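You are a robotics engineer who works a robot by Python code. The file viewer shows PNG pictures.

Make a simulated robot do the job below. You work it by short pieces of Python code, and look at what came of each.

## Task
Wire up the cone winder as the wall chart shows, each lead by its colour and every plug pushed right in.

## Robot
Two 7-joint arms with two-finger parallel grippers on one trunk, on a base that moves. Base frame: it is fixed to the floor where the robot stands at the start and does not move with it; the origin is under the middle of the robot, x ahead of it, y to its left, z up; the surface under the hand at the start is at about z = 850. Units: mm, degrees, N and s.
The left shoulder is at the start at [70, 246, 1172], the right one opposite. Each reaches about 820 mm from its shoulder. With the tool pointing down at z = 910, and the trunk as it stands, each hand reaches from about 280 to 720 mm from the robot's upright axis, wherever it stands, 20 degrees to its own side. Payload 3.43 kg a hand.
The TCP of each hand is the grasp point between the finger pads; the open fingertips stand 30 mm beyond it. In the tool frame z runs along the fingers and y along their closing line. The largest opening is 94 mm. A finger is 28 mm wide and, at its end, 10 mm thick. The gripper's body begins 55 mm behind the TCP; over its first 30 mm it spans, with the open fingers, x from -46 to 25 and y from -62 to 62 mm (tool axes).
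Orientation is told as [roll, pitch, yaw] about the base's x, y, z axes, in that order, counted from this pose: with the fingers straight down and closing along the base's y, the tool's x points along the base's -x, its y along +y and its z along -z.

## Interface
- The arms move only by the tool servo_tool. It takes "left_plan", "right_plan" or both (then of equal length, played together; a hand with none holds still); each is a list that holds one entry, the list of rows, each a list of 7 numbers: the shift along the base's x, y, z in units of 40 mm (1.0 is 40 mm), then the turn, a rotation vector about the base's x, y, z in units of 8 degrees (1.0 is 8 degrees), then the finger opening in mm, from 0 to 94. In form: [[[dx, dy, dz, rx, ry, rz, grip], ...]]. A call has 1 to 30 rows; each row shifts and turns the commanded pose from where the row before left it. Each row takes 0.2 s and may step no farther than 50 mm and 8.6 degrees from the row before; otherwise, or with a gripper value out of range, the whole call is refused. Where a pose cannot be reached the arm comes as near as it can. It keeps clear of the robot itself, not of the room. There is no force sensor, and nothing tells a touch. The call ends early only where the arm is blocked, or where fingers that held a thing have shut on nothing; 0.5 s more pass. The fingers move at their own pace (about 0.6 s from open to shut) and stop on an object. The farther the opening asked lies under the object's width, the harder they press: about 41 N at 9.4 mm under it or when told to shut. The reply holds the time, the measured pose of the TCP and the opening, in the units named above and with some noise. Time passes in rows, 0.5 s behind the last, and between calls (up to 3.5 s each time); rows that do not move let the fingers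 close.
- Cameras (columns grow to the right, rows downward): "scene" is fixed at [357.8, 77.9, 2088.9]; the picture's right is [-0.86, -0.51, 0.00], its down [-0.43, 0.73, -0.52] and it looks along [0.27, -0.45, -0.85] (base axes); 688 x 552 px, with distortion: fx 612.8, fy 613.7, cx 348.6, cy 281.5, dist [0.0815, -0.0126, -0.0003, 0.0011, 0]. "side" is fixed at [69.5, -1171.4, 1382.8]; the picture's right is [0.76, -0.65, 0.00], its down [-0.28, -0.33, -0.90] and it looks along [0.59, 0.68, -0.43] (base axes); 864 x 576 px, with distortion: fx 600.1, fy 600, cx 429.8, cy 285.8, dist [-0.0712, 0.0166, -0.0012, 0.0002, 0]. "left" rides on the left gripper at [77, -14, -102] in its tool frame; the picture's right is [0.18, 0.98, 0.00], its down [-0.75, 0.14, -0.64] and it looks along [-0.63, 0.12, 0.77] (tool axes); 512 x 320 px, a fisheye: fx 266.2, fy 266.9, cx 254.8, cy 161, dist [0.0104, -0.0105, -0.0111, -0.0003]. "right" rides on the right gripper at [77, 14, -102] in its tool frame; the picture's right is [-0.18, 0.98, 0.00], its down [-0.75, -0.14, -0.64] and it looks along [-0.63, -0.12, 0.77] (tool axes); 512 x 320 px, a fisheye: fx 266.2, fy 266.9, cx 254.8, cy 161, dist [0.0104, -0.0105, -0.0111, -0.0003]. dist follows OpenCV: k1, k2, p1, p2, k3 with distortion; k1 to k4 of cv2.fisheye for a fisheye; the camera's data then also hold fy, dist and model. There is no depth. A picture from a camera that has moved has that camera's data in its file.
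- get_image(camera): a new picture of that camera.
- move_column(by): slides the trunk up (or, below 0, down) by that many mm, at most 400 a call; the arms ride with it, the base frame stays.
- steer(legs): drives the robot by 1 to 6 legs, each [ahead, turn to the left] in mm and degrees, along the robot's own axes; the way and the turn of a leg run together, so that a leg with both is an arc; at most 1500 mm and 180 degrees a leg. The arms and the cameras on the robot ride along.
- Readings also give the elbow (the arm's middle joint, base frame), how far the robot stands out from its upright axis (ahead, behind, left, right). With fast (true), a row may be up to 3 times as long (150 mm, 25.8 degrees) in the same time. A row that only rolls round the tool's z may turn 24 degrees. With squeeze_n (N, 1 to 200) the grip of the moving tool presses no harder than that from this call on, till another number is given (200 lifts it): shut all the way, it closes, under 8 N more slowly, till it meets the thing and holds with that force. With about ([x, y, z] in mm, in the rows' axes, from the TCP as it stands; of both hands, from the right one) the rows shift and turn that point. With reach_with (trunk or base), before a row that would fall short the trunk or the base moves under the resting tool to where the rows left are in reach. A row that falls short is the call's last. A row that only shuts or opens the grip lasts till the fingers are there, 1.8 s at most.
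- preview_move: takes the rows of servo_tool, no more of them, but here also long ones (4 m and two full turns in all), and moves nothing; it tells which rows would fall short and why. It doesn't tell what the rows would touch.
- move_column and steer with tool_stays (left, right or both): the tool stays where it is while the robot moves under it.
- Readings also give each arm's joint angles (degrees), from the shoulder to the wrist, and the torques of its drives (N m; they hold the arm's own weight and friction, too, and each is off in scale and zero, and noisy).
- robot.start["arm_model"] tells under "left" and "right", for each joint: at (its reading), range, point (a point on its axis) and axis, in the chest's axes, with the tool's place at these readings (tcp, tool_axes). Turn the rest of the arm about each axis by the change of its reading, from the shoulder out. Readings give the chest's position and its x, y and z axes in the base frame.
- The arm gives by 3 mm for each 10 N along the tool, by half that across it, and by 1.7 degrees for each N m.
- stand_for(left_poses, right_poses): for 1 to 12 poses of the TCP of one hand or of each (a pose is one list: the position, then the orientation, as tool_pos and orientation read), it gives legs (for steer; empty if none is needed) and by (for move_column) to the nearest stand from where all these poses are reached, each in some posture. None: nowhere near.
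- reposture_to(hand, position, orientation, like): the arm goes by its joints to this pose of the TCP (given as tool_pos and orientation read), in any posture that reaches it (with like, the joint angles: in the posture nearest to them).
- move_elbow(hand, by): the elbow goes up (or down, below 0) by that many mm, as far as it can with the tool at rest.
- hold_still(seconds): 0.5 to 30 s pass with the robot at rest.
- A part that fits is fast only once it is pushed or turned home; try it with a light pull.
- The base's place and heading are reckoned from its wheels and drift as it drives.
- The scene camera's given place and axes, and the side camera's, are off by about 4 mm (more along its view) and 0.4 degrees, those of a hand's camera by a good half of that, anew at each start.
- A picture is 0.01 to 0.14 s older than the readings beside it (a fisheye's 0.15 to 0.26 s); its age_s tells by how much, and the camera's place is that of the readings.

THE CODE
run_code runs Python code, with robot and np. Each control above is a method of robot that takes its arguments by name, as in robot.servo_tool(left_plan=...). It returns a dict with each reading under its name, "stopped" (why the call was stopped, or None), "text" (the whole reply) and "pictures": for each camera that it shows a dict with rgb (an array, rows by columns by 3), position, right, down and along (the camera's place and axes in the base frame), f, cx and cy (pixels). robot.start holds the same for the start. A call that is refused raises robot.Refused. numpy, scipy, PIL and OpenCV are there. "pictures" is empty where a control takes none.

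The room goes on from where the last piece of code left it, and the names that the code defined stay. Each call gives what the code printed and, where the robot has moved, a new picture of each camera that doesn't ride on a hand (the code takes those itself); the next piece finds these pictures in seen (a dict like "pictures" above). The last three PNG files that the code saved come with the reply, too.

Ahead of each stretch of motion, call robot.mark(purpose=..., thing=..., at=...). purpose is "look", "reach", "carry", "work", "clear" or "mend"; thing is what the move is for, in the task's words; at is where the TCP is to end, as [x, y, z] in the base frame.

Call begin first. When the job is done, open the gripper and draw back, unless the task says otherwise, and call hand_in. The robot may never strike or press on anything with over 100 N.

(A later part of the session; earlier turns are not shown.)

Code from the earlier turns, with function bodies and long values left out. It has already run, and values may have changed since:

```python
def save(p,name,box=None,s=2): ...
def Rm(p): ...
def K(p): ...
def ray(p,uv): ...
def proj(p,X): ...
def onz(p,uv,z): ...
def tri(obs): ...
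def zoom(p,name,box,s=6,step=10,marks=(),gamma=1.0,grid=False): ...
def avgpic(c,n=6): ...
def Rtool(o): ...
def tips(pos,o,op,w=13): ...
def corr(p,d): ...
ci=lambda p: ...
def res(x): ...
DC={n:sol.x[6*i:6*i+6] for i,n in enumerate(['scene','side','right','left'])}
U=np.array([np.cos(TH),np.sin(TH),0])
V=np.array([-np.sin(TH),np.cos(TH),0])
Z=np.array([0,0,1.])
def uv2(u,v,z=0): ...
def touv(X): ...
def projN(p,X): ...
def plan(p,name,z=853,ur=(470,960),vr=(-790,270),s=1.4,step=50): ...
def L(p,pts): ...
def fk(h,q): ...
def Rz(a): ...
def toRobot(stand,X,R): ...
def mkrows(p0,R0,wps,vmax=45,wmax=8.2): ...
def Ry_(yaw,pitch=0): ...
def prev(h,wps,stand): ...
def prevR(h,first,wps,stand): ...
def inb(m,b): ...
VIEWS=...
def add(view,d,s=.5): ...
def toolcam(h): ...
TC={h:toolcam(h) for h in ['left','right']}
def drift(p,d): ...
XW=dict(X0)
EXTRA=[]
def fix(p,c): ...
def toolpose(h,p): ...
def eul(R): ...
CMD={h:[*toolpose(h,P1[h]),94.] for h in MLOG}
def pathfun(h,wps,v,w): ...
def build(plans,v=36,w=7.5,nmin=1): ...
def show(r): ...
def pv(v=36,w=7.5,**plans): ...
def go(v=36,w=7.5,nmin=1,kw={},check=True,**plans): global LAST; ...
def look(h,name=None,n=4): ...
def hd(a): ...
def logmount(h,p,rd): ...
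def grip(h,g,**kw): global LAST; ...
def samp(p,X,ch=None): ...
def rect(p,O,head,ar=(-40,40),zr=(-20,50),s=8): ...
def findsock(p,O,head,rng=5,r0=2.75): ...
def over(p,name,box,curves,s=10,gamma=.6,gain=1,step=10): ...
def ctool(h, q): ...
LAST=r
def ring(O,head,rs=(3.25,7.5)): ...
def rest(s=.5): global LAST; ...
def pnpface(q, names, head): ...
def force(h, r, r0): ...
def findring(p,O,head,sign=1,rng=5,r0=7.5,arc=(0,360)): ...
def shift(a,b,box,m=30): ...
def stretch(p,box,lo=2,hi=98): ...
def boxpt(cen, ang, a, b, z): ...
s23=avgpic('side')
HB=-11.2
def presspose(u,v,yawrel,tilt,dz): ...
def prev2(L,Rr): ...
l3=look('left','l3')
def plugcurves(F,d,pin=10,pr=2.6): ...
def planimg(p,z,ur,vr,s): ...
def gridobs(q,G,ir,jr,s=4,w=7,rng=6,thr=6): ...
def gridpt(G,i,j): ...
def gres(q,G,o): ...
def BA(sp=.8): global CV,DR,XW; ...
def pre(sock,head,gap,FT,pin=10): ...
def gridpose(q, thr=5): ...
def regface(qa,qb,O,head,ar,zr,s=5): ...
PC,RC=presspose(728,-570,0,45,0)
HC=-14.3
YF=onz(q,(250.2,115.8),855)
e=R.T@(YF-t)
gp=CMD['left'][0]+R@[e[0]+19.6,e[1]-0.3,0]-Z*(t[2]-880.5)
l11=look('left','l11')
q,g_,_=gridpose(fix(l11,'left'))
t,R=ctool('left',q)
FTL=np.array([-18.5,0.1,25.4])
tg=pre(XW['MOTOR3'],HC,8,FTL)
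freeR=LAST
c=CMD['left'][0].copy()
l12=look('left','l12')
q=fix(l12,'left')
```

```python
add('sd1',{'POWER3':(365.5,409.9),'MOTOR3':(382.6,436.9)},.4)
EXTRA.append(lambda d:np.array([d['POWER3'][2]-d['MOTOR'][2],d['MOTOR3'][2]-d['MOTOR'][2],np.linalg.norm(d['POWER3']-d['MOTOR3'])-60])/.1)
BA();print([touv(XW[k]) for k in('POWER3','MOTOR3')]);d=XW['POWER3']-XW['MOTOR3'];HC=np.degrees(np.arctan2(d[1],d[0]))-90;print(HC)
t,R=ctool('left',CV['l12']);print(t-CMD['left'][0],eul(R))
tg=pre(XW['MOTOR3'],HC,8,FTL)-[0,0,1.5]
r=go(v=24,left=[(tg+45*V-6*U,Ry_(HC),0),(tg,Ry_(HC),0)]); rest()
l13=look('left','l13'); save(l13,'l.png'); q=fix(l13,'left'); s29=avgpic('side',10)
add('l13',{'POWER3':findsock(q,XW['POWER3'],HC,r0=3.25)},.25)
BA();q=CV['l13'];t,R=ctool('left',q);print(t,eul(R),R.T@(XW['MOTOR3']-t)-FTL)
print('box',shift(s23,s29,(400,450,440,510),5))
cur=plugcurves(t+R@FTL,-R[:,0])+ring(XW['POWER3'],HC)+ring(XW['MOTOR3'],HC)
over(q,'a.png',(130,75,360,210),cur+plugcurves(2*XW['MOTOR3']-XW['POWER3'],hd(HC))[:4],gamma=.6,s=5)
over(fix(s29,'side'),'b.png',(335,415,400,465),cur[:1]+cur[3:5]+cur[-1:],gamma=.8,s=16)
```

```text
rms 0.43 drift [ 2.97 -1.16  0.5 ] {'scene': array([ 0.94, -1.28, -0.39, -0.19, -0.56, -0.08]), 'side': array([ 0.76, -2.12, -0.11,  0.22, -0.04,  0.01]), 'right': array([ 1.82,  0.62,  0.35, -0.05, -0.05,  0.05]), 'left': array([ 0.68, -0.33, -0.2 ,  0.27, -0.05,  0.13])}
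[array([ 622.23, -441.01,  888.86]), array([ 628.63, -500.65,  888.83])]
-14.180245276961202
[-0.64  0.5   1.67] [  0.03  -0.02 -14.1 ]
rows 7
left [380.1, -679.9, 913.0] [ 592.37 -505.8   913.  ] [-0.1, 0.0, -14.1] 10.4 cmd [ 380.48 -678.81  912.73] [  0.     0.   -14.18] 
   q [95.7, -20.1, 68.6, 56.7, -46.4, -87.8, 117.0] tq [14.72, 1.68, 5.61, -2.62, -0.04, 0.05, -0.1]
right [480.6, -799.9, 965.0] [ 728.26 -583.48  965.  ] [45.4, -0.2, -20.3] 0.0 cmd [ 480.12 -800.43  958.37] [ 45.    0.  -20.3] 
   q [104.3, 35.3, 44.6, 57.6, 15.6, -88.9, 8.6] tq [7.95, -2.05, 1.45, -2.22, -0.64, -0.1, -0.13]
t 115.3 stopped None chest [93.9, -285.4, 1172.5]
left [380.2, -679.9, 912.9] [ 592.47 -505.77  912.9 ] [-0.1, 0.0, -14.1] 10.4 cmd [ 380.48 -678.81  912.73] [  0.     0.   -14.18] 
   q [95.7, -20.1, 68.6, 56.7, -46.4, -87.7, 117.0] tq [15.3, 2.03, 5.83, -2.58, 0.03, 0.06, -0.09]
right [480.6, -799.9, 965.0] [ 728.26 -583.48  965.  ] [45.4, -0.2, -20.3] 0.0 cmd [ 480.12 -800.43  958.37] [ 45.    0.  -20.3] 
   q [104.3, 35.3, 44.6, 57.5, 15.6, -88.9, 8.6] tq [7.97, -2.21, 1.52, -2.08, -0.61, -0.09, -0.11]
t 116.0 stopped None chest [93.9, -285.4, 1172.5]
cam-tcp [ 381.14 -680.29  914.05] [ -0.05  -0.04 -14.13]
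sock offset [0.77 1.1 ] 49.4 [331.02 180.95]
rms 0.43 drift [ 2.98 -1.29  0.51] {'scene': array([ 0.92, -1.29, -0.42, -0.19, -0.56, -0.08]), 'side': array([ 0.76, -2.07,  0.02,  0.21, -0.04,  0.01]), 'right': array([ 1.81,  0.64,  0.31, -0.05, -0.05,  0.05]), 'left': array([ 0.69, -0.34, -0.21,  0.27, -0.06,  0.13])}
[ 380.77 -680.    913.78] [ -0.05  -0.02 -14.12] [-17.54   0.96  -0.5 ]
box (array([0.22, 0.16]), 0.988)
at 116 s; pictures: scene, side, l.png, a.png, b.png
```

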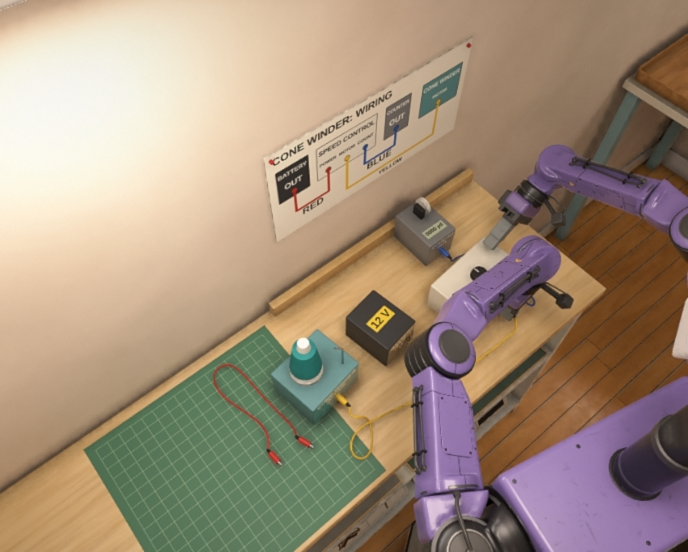

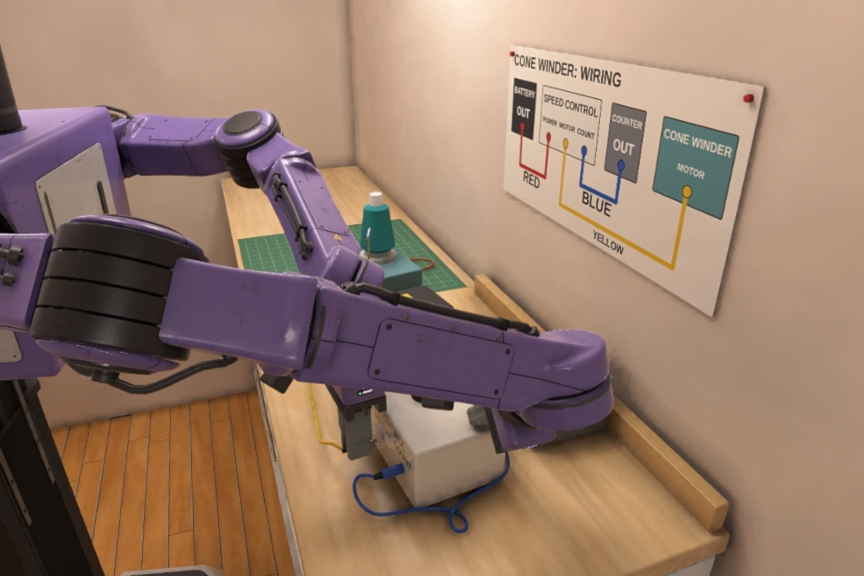

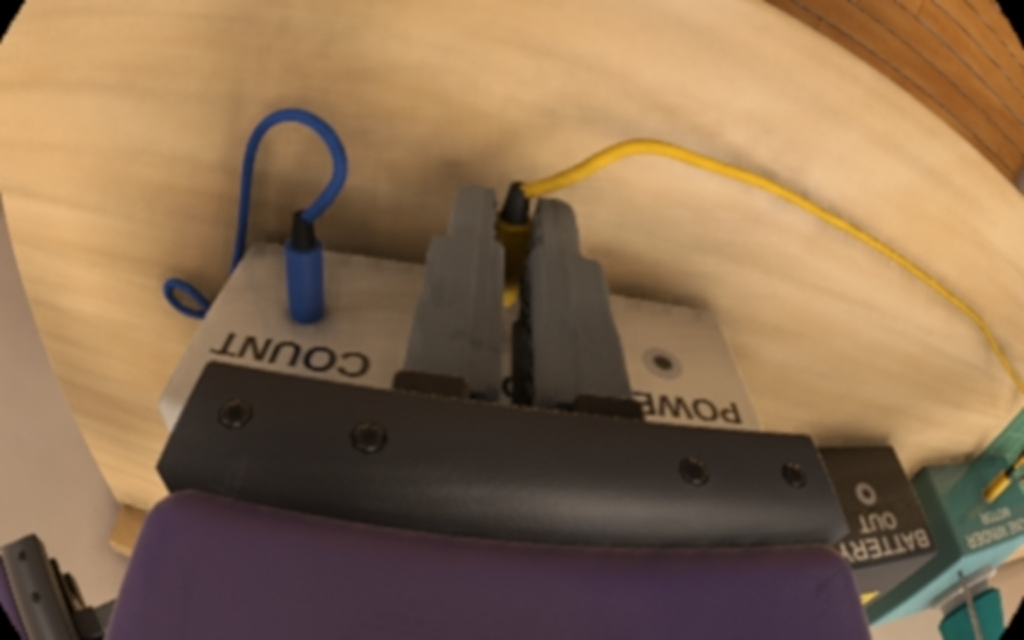

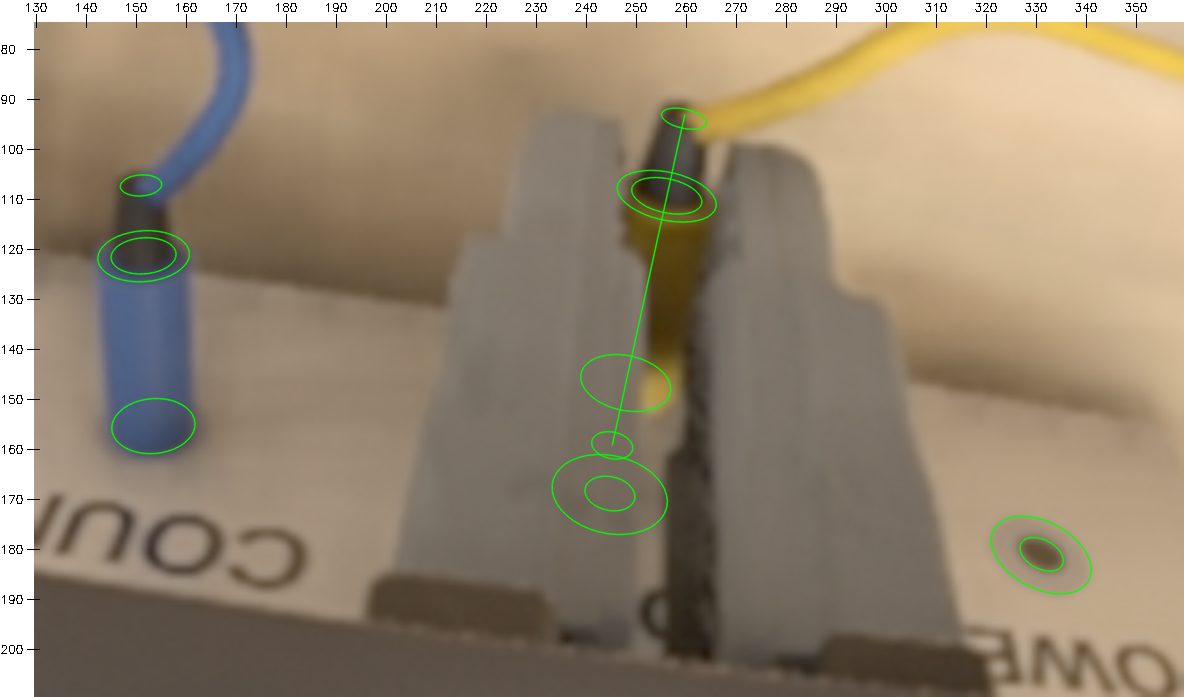

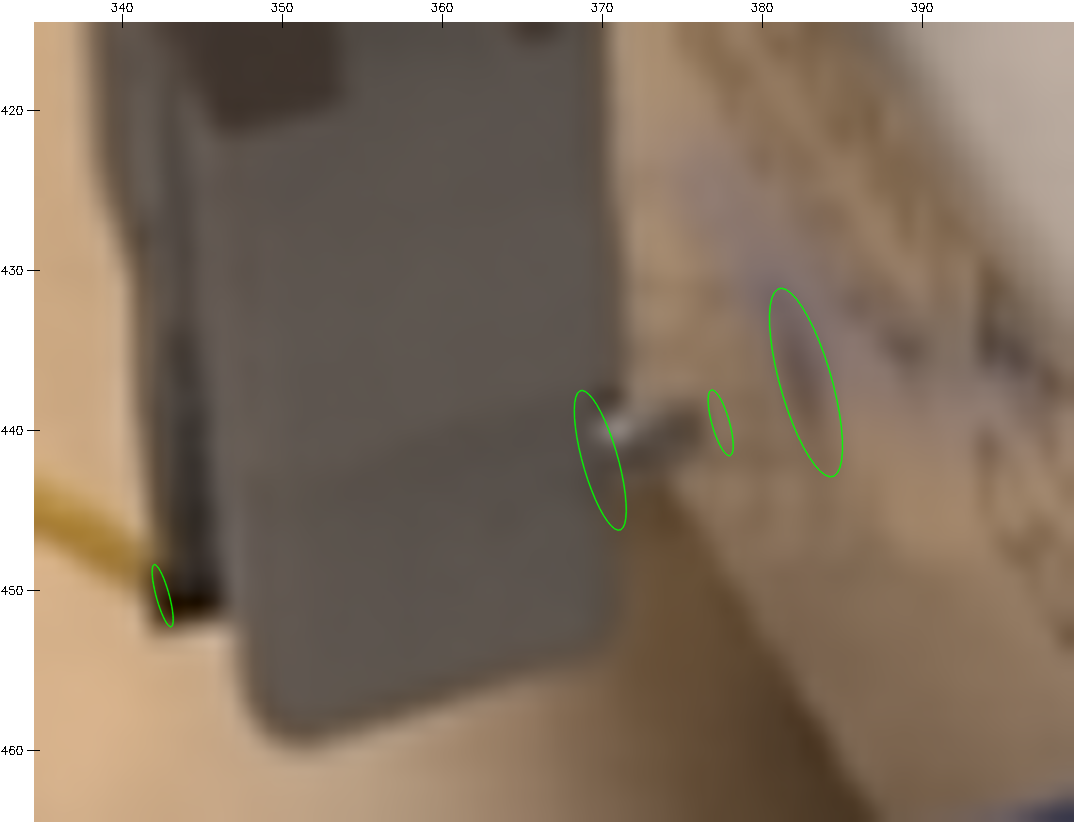

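```python
c0=CMD['left'][0].copy(); free=LAST; dc_=hd(HC); lat=R@[0,0.8,-0.55]
robot.mark(purpose='work',thing='push the yellow plug into the MOTOR socket',at=list(c0+lat+24*dc_))
r=go(v=3,left=[(c0+lat+3*dc_,Ry_(HC),0),(c0+lat+23.5*dc_,Ry_(HC),0)]); rest()
print('F',force('left',r,free),force('left',LAST,free))
def seat(p,other,this):
    q=fix(p,'left');t,R=ctool('left',q); D=onz(q,findsock(q,XW[other],HC,r0=3.25,rng=7),(t+R@FTL)[2])-XW[other]
    print('shoulder past the face, side, (height held)',R.T@(XW[this]+D-t)-FTL,'box moved',D@hd(HC))
l14=look('left'); s30=avgpic('side',8); seat(l14,'POWER3','MOTOR3')
print('box',shift(s29,s30,(400,450,440,510),8),'finger',shift(s29,s30,(338,440,362,465)),'plug in grip',shift(l13,l14,(249,100,264,122),4),proj(CV['sd1'],XW['MOTOR3']+dc_)-proj(CV['sd1'],XW['MOTOR3']))
zoom(l14,'a.png',(130,75,360,210),gamma=.6,s=5)
zoom(s30,'b.png',(345,405,410,465),gamma=.8,s=14)
```

```text
rows 8
left [398.8, -683.4, 913.6] [ 611.13 -502.6   913.6 ] [0.0, 0.7, -14.2] 10.4 cmd [ 403.46 -683.79  913.28] [  0.     0.   -14.18] 
   q [94.8, -20.2, 68.3, 52.6, -44.9, -88.9, 113.4] tq [17.24, 5.82, 3.61, -6.05, -2.02, -0.34, -0.17]
right [480.5, -799.8, 965.0] [ 728.13 -583.42  965.  ] [45.2, -0.4, -20.4] 0.0 cmd [ 480.12 -800.43  958.37] [ 45.    0.  -20.3] 
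   q [104.2, 35.2, 44.6, 57.4, 15.6, -88.8, 8.5] tq [8.01, -2.32, 1.49, -1.82, -0.52, -0.66, -0.07]
t 118.0 stopped None chest [93.3, -284.0, 1173.2]
left [398.8, -683.4, 913.6] [ 611.13 -502.6   913.6 ] [0.0, 0.7, -14.2] 10.4 cmd [ 403.46 -683.79  913.28] [  0.     0.   -14.18] 
   q [94.7, -20.2, 68.3, 52.5, -44.9, -88.9, 113.4] tq [17.42, 6.2, 3.79, -5.94, -2.13, -0.31, -0.14]
right [480.5, -799.8, 965.0] [ 728.13 -583.42  965.  ] [45.4, -0.5, -20.5] 0.0 cmd [ 480.12 -800.43  958.37] [ 45.    0.  -20.3] 
   q [104.2, 35.2, 44.6, 57.4, 15.6, -88.7, 8.5] tq [8.23, -1.81, 1.53, -1.56, -0.53, -0.71, -0.06]
t 118.5 stopped None chest [93.2, -284.0, 1173.2]
F [ 9.83 -1.07 -2.41] [10.2  -1.29 -2.25]
cam-tcp [ 399.54 -684.05  915.25] [  0.07   0.5  -14.2 ]
sock offset [0.83 2.25] 45.0 [339.84 160.51]
shoulder past the face, side, (height held) [0.33 0.32 0.03] box moved 1.088638514222412
box (array([-0.37, -0.13]), 0.995) finger (array([13.85, -5.23]), 0.924) plug in grip (array([-1.11, -1.07]), 0.667) [ 0.74 -0.23]
at 118 s; pictures: scene, side, a.png, b.png
```

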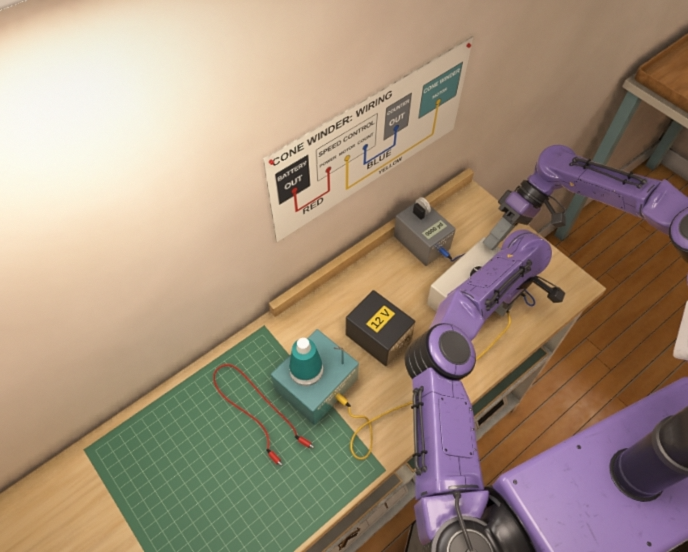

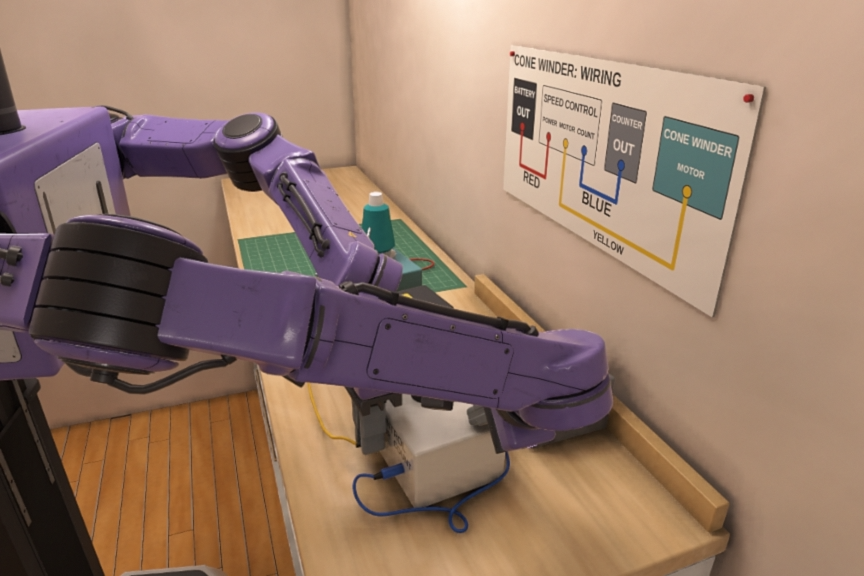

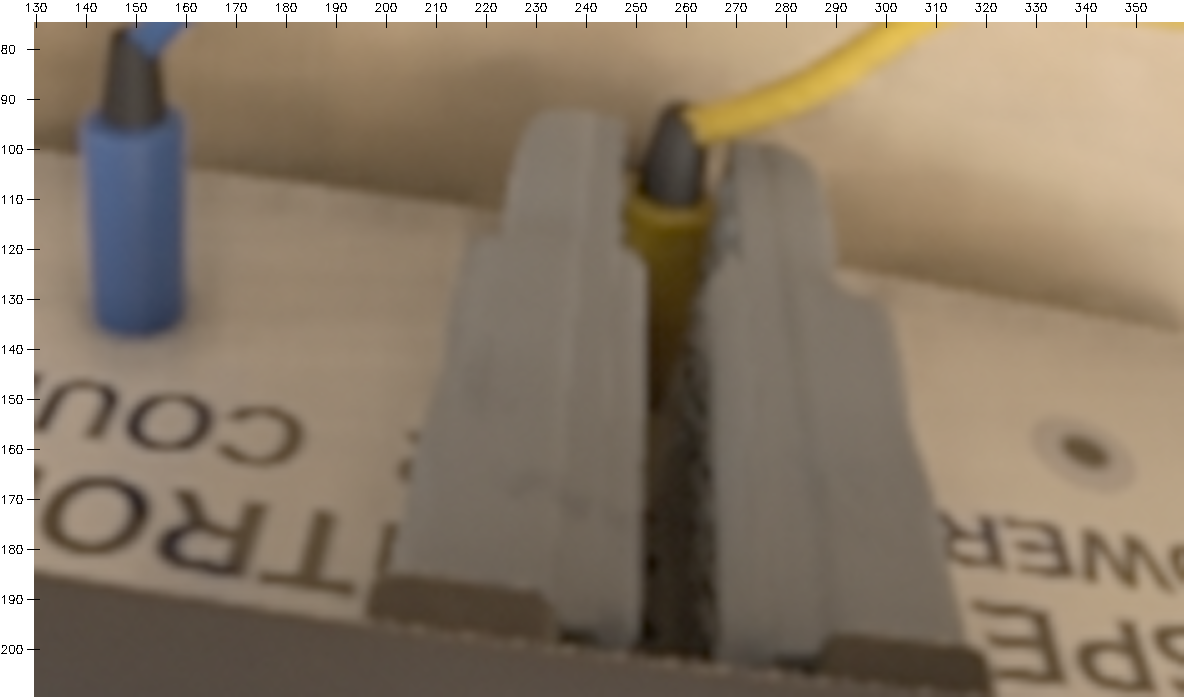

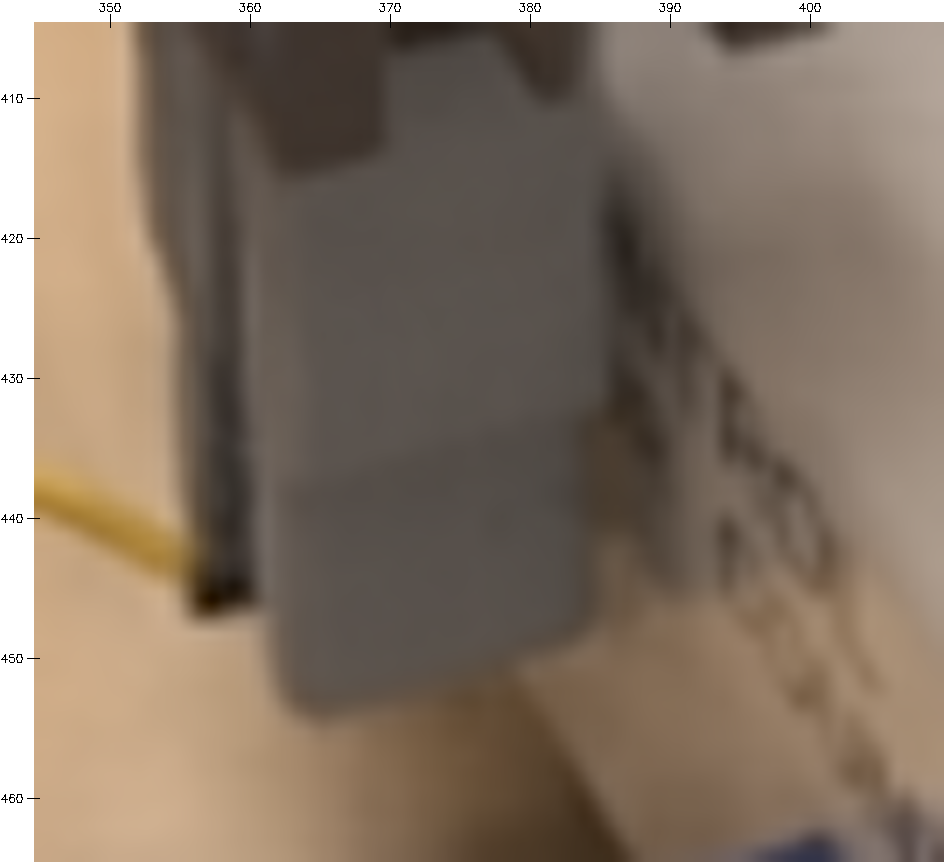

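```python
robot.mark(purpose='work',thing='light pull on the yellow plug in MOTOR',at=list(c0+lat+17.2*dc_))
r=go(v=3,left=[(c0+lat+17.2*dc_,Ry_(HC),0)]); rest()
print('F',force('left',r,free),force('left',LAST,free))
l15=look('left'); s31=avgpic('side',8); seat(l15,'POWER3','MOTOR3'); print('finger',shift(s30,s31,(352,435,376,460),8))
c31=avgpic('scene');plan(fix(c31,'scene'),'a.png',z=855,ur=(500,930),vr=(-280,140),s=3,step=20)
for h,uv in(('right',(256,199.3)),('left',(256,202))):
    tc=corr(TC[h],DC[h]);o,d=ray(tc,uv);print(h,o+d*(25-o[0])/d[0])
tc=corr(TC['left'],DC['left'])
for uv in[(104,181),(405,217.5)]:
    o,d=ray(tc,uv);print(o+d*(25-o[0])/d[0])
t,R=ctool('left',fix(l14,'left'))
for X in([25,-50,-55],[25,-55,-55],[25,-55,-60],[25,-55,-65],[13,-15,30]): print(X,proj(CV['sd1'],t+R@X))
```

```text
rows 3
left [398.6, -683.3, 913.4] [ 610.9  -502.57  913.4 ] [-0.1, 0.1, -14.0] 10.4 cmd [ 397.35 -682.24  913.28] [  0.     0.   -14.18] 
   q [95.2, -20.0, 68.0, 53.5, -45.3, -88.3, 113.9] tq [15.66, 1.87, 4.79, -2.38, -0.11, -0.12, -0.07]
right [480.5, -799.8, 965.0] [ 728.13 -583.42  965.  ] [45.4, -0.4, -20.5] 0.0 cmd [ 480.12 -800.43  958.37] [ 45.    0.  -20.3] 
   q [104.3, 35.3, 44.6, 57.6, 15.6, -88.8, 8.6] tq [8.16, -1.67, 1.43, -2.25, -0.61, -0.17, -0.11]
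t 119.3 stopped None chest [93.0, -285.1, 1172.3]
left [398.5, -683.3, 913.4] [ 610.81 -502.61  913.4 ] [-0.1, 0.0, -14.1] 10.4 cmd [ 397.35 -682.24  913.28] [  0.     0.   -14.18] 
   q [95.3, -20.1, 68.0, 53.5, -45.3, -88.2, 114.0] tq [15.02, 0.7, 5.64, -2.39, 0.21, 0.15, -0.04]
right [480.6, -799.9, 965.0] [ 728.26 -583.48  965.  ] [45.5, -0.1, -20.4] 0.0 cmd [ 480.12 -800.43  958.37] [ 45.    0.  -20.3] 
   q [104.3, 35.3, 44.6, 57.6, 15.6, -88.9, 8.7] tq [8.01, -2.0, 1.56, -2.22, -0.61, -0.01, -0.14]
t 119.8 stopped None chest [93.2, -285.0, 1172.3]
F [ 0.3   0.92 -1.24] [-0.92 -0.42 -0.89]
cam-tcp [ 399.2  -685.94  913.8 ] [ -0.05  -0.08 -14.15]
sock offset [3.11 1.55] 47.1 [339.83 160.75]
shoulder past the face, side, (height held) [0.28 0.32 0.03] box moved 1.532475379448397
finger (array([-0.06,  0.24]), 0.999)
right [ 25.     6.91 -56.34]
left [ 25.    -3.55 -56.07]
[ 25.   -45.22 -56.95]
[ 25.    45.17 -56.6 ]
[25, -50, -55] [362.3  417.08]
[25, -55, -55] [363.91 419.71]
[25, -55, -60] [363.72 416.02]
[25, -55, -65] [363.52 412.31]
[13, -15, 30] [364.57 453.97]
at 120 s; pictures: scene, side, a.png
```

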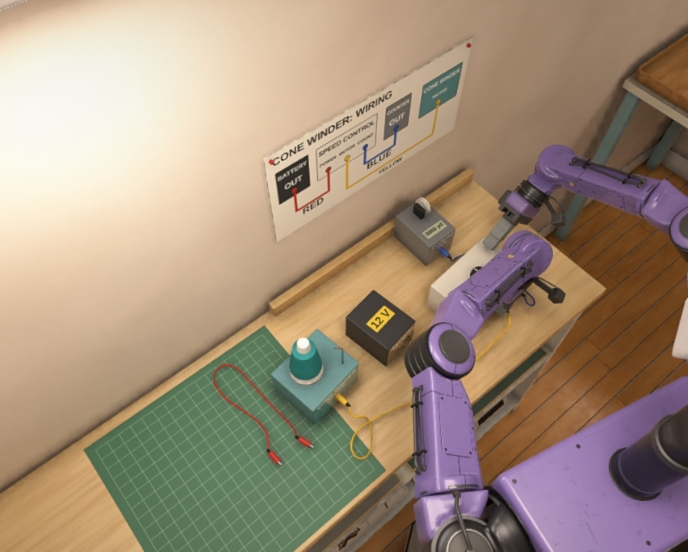

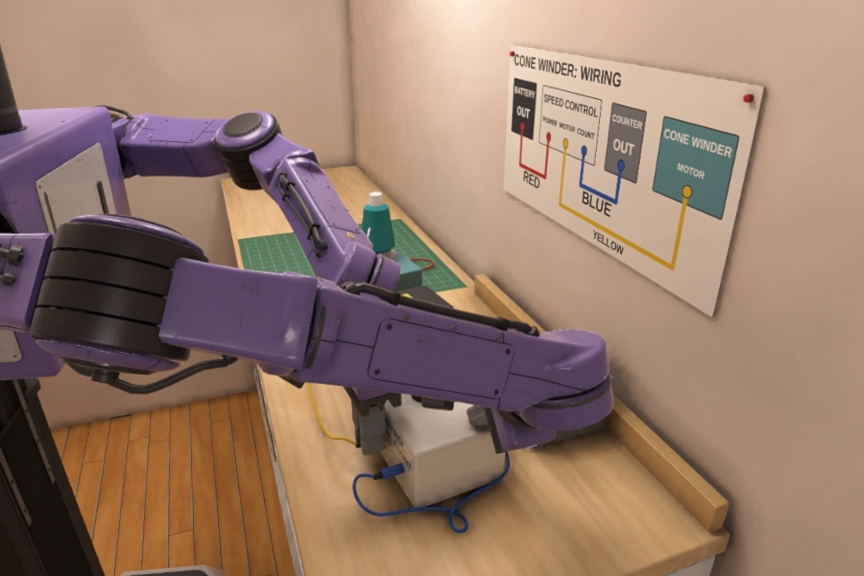

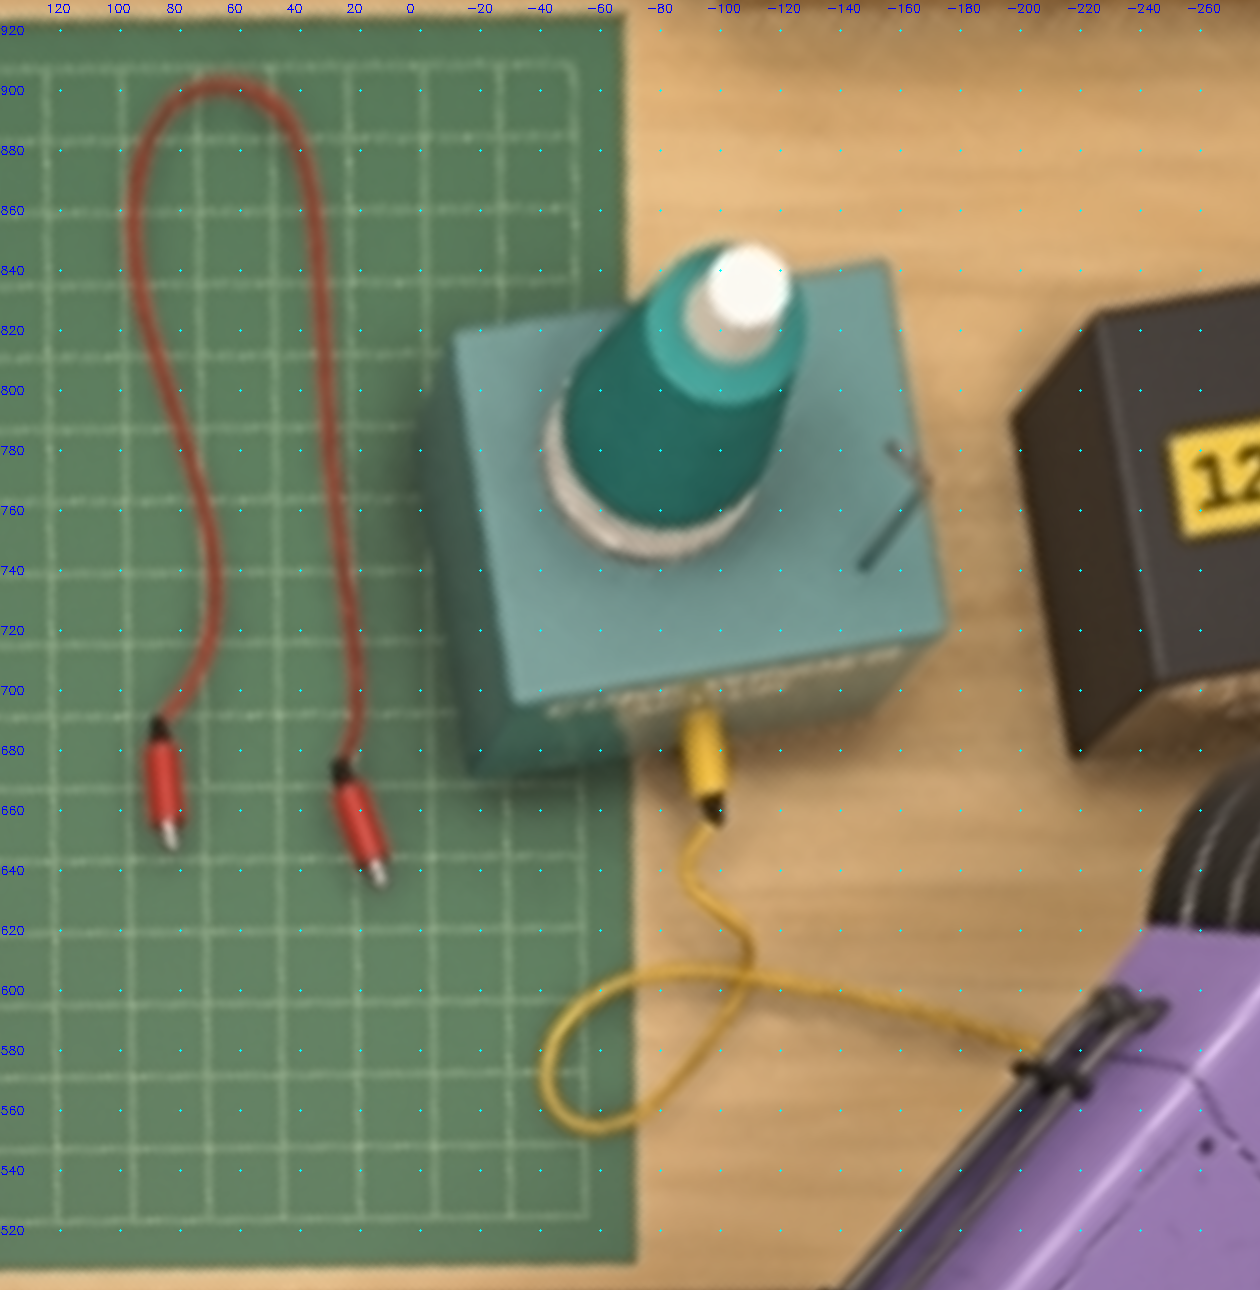

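```python
R2=uv2(656,19.3,855);H2=177.7-360
g=R2-6.3*hd(H2);g[2]=922
c=CMD['left'][0].copy()
PB,RB=presspose(783,-275,0,45,0)
LP=[(c-12*dc_+[0,0,45],Ry_(HC),34),(uv2(590,-400,985),Ry_(-45),30),(uv2(595,-200,995),Ry_(-100),30),(uv2(620,-10,990),Ry_(-150),30),(g+[0,0,35]+4*V-6*U,Ry_(H2+4),30),(g,Ry_(H2),30)]
RP=[(PC+[0,0,30]-5*V,RC,0)]
print(pv(left=LP,right=RP),len(build({'left':LP})['left_plan'][0]))
FTL=np.array([-19.3,0.1,25.5])
L2=LP+[(g-[0,0,41],Ry_(H2),0),(uv2(630,15,970),Ry_(-160),0),(uv2(615,-100,985),Ry_(-90),0),(uv2(628,-200,935),Ry_(-25),0),(pre(XW['BAT'],HB,8,FTL),Ry_(HB),0),(pre(XW['BAT'],HB,-17,FTL),Ry_(HB),0)]
print(prev2(L2,RP*6+[(PB+[0,0,40],RB,0)]+[(PB,RB,0)]*5))
```

```text
every row is in reach 25
every row is in reach
at 120 s; pictures: scene, side
```

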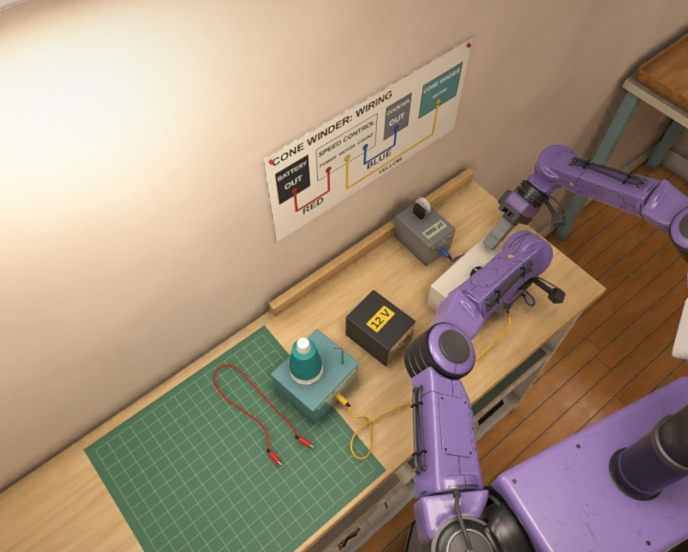

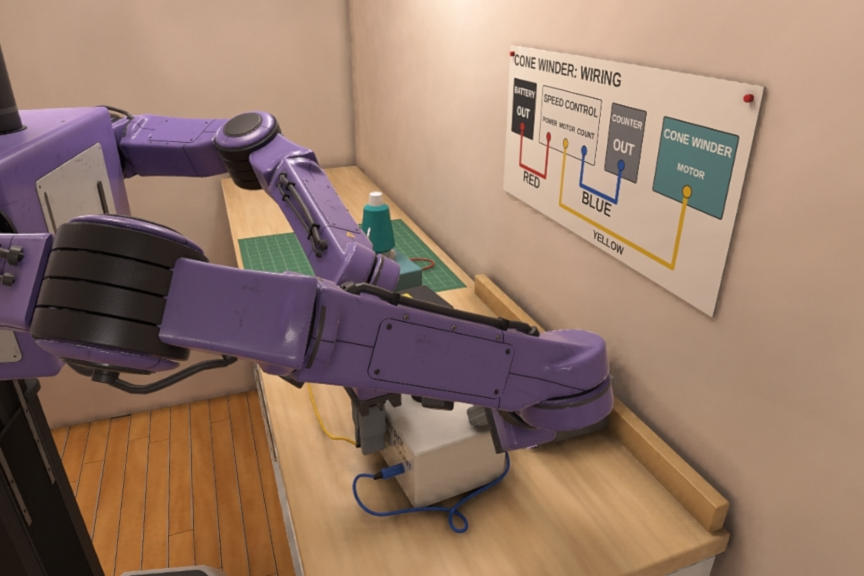

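```python
LP[0]=(c-5*dc_+[0,0,45],Ry_(HC),34)
RP=[(PC+[0,0,45]-5*V,RC,0),((PB+PC)/2+[0,0,50],RC,0),(PB+[0,0,28],RB,0)]
print(pv(left=LP,right=RP))
robot.mark(purpose='clear',thing='yellow plug in MOTOR',at=list(LP[0][0]))
grip('left',30); LP[0]=(*LP[0][:2],30)
robot.mark(purpose='reach',thing='red lead, first plug (left hand); right hand goes to steady the battery',at=[g[0],g[1],880.5])
r=go(left=LP,right=RP); rest()
l16=look('left','l16'); save(l16,'l.png'); q,_,_=gridpose(fix(l16,'left')); t,R=ctool('left',q);print(t,eul(R))
over(q,'a.png',(200,55,320,160),plugcurves(R2+13*hd(H2),hd(H2)),gamma=.8,s=9)
zoom(avgpic('side'),'b.png',(325,405,425,495),gamma=.8,s=10)
```

```text
every row is in reach
left [397.3, -683.7, 913.4] [ 609.82 -503.4   913.4 ] [-0.1, 0.0, -14.1] 30.5 cmd [ 397.35 -682.24  913.28] [  0.     0.   -14.18] 
   q [95.3, -20.1, 67.9, 53.7, -45.4, -88.1, 114.1] tq [16.09, 2.32, 5.61, -2.31, -0.03, 0.12, -0.12]
right [480.5, -799.8, 965.0] [ 728.13 -583.42  965.  ] [45.5, -0.2, -20.4] 0.0 cmd [ 480.12 -800.43  958.37] [ 45.    0.  -20.3] 
   q [104.3, 35.3, 44.6, 57.6, 15.6, -88.9, 8.6] tq [7.98, -2.23, 1.48, -2.26, -0.62, -0.1, -0.13]
t 120.3 stopped None chest [93.1, -285.0, 1172.3]
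rows 25
left [628.9, -210.4, 922.1] [662.83  20.86 922.1 ] [0.0, 0.0, 177.7] 30.5 cmd [ 628.25 -209.74  922.  ] [  0.    0.  177.7] 
   q [88.3, 83.2, 81.5, 121.1, -65.9, -97.5, -82.1] tq [9.62, 1.46, 7.15, 0.38, 0.07, -0.05, -0.01]
right [634.6, -542.6, 990.8] [ 783.43 -288.73  990.8 ] [44.9, -0.1, -20.3] 0.0 cmd [ 634.05 -542.83  989.87] [ 45.    0.  -20.3] 
   q [104.2, 3.5, 50.2, 54.2, 13.4, -66.8, 21.8] tq [13.64, 1.71, 4.29, -3.77, 0.56, 0.12, -0.04]
t 126.6 stopped None chest [95.0, -286.3, 1172.1]
left [628.8, -210.4, 922.2] [662.74  20.82 922.2 ] [0.0, 0.0, 177.7] 30.5 cmd [ 628.25 -209.74  922.  ] [  0.    0.  177.7] 
   q [88.3, 83.3, 81.5, 121.1, -65.8, -97.5, -82.1] tq [9.51, 0.84, 6.97, 0.26, 0.0, 0.01, -0.09]
right [634.7, -542.6, 990.8] [ 783.53 -288.7   990.8 ] [44.9, -0.1, -20.3] 0.0 cmd [ 634.05 -542.83  989.87] [ 45.    0.  -20.3] 
   q [104.2, 3.6, 50.2, 54.2, 13.4, -66.8, 21.8] tq [13.58, 1.42, 4.14, -3.77, 0.58, 0.12, -0.02]
t 127.1 stopped None chest [95.1, -286.3, 1172.1]
cam-tcp [ 629.95 -211.05  922.94] [  0.12  -0.01 177.61]
grid 49 [-0.66 -0.27  0.2  -0.11  0.01  0.09] 0.06
[ 630.11 -210.32  922.47] [  0.03   0.09 177.67]
at 127 s; pictures: scene, side, l.png, a.png, b.png
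```

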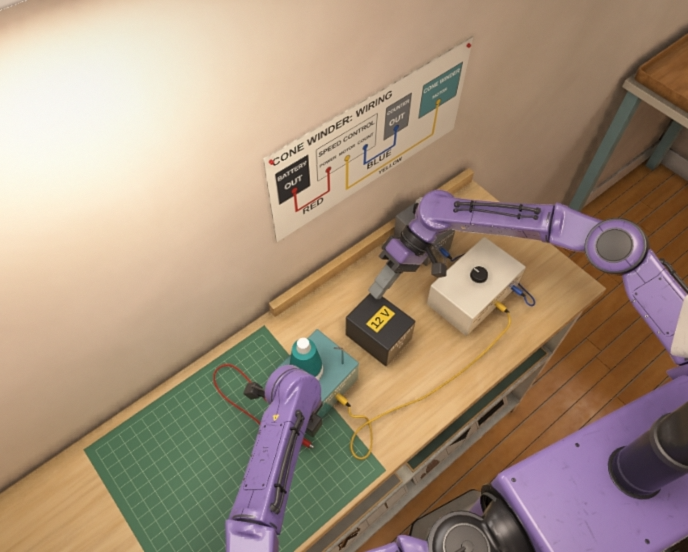

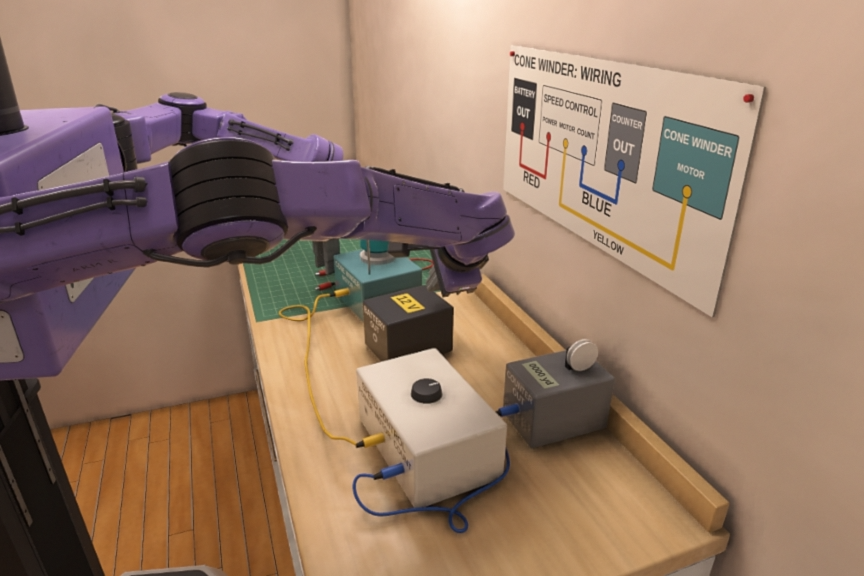

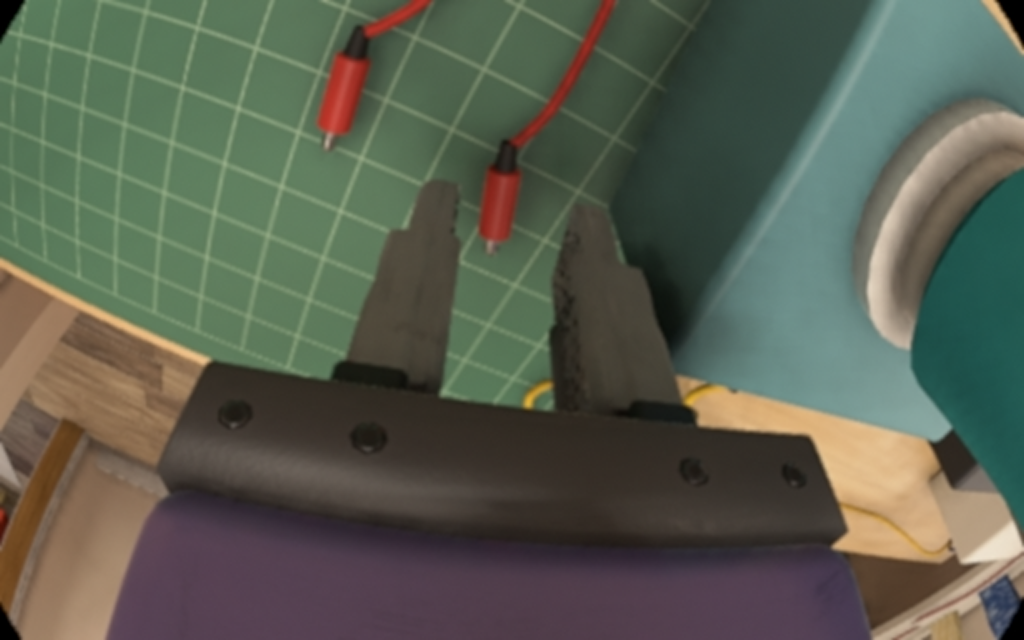

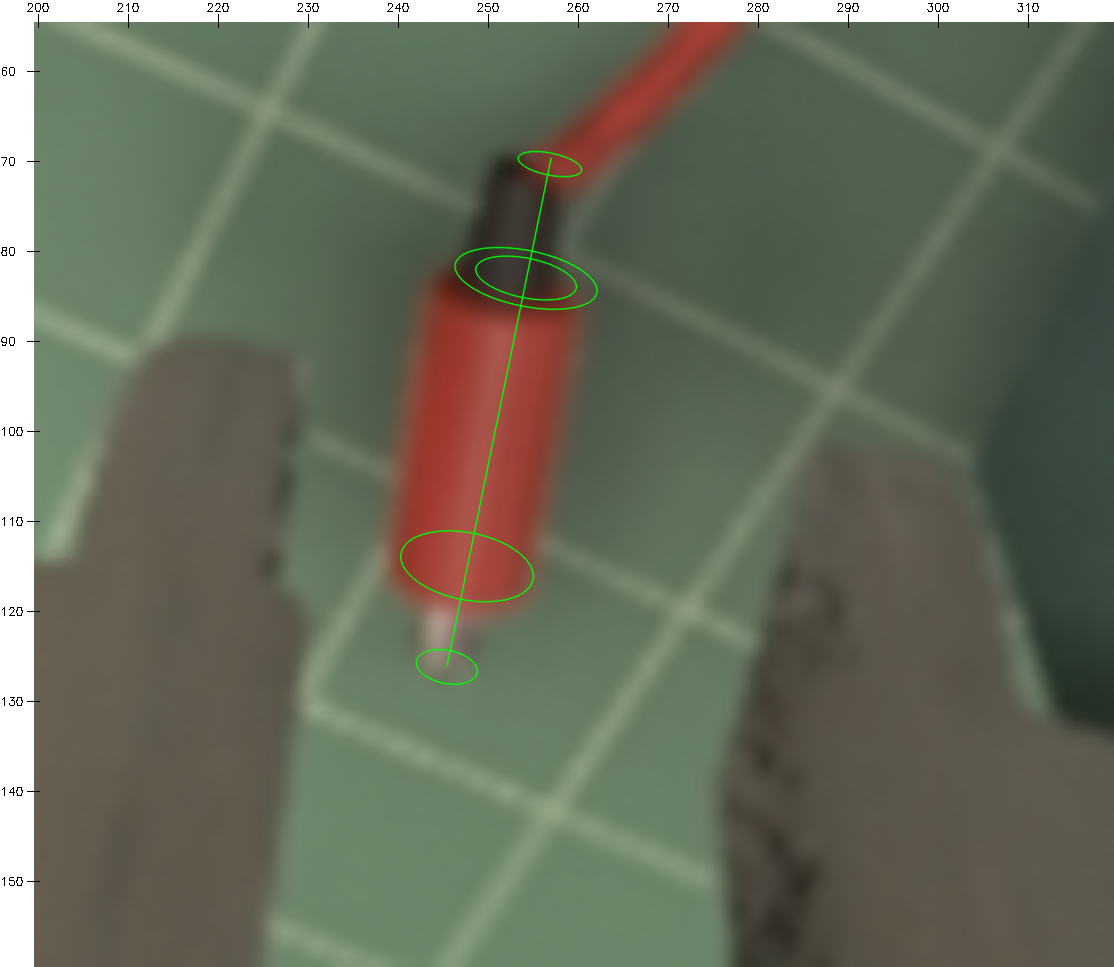

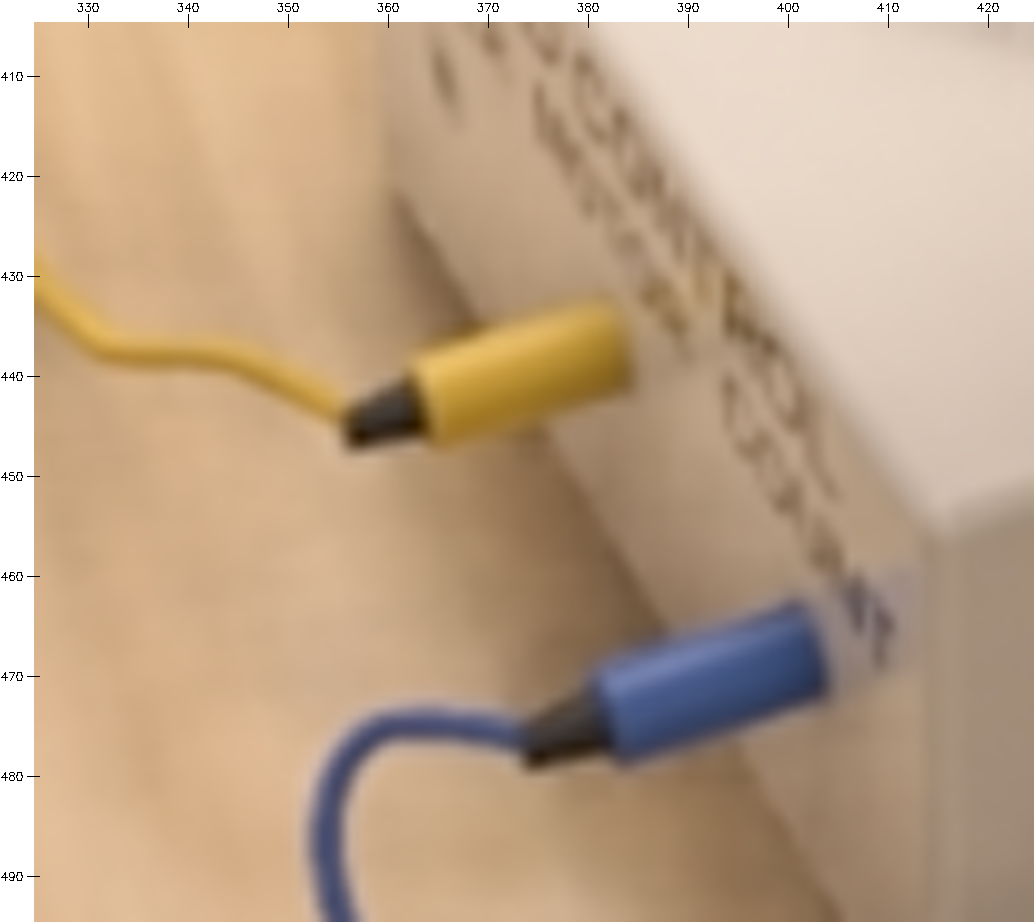

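```python
YF=onz(q,(246.8,116.3),855);YR=onz(q,(252,83.8),855);e=R.T@(YF-t);d=YF-YR;hh=np.degrees(np.arctan2(d[1],d[0]));print(e,hh,R.T@(XW['win_FL']-t))
want=YF-19.5*hd(hh);want[2]=880.6
gp=CMD['left'][0]+(want-t)
r=go(v=14,left=[(gp,Ry_(hh),25)])
r=grip('left',0); rest()
l17=look('left','l17'); q,g_,_=gridpose(fix(l17,'left')); t,R=ctool('left',q); print(t,eul(R),R.T@(YF-t),t[2]-g_[2]-5.5)
over(q,'a.png',(205,75,305,180),plugcurves(t+R@FTL,-R[:,0]),gamma=.7,s=9)
```

```text
[-22.59  -0.92  67.43] 179.76264505625218 [ -5.48  39.32 -12.35]
rows 4
left [625.0, -208.2, 882.1] [658.41  21.57 882.1 ] [0.3, -0.1, 179.8] 24.8 cmd [ 625.31 -208.02  880.13] [  0.     0.   179.76] 
   q [85.0, 82.1, 77.8, 119.7, -72.7, -89.7, -82.7] tq [8.55, 1.34, 5.93, 0.48, -0.15, -0.03, -0.14]
right [634.4, -542.5, 990.9] [ 783.21 -288.71  990.9 ] [44.9, -0.1, -20.3] 0.0 cmd [ 634.05 -542.83  989.87] [ 45.    0.  -20.3] 
   q [104.2, 3.5, 50.2, 54.1, 13.4, -66.8, 21.8] tq [13.46, 1.14, 4.25, -3.85, 0.58, 0.12, -0.02]
t 128.7 stopped None chest [94.7, -286.3, 1172.1]
left [625.2, -208.3, 882.1] [658.63  21.54 882.1 ] [0.3, 0.2, 179.8] 10.5 cmd [ 625.31 -208.02  880.13] [  0.     0.   179.76] 
   q [85.1, 82.2, 77.8, 119.8, -73.0, -89.6, -82.7] tq [8.25, 1.7, 6.56, 0.64, 0.04, 0.05, -0.1]
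right [634.4, -542.5, 990.9] [ 783.21 -288.71  990.9 ] [44.9, -0.1, -20.3] 0.0 cmd [ 634.05 -542.83  989.87] [ 45.    0.  -20.3] 
   q [104.2, 3.5, 50.2, 54.2, 13.4, -66.8, 21.8] tq [13.74, 1.26, 4.22, -3.74, 0.58, 0.09, -0.01]
t 129.5 stopped None chest [94.8, -286.3, 1172.1]
left [625.2, -208.3, 882.1] [658.63  21.54 882.1 ] [0.3, 0.2, 179.8] 10.5 cmd [ 625.31 -208.02  880.13] [  0.     0.   179.76] 
   q [85.1, 82.2, 77.8, 119.8, -73.0, -89.6, -82.7] tq [8.65, 1.83, 6.13, 0.29, -0.06, 0.02, -0.07]
right [634.4, -542.6, 990.9] [ 783.24 -288.8   990.9 ] [44.9, -0.1, -20.3] 0.0 cmd [ 634.05 -542.83  989.87] [ 45.    0.  -20.3] 
   q [104.2, 3.5, 50.2, 54.2, 13.4, -66.8, 21.8] tq [13.63, 1.35, 4.24, -3.74, 0.57, 0.12, -0.03]
t 130.0 stopped None chest [94.8, -286.3, 1172.1]
cam-tcp [ 626.64 -208.92  882.11] [  0.42   0.22 179.79]
grid 35 [ 0.14 -0.65 -0.29 -0.03  0.15  0.07] 0.09
[ 627.32 -208.58  881.88] [  0.25   0.22 179.75] [-19.75  -0.09  26.8 ] 27.21890684201685
at 130 s; pictures: scene, side, a.png
```

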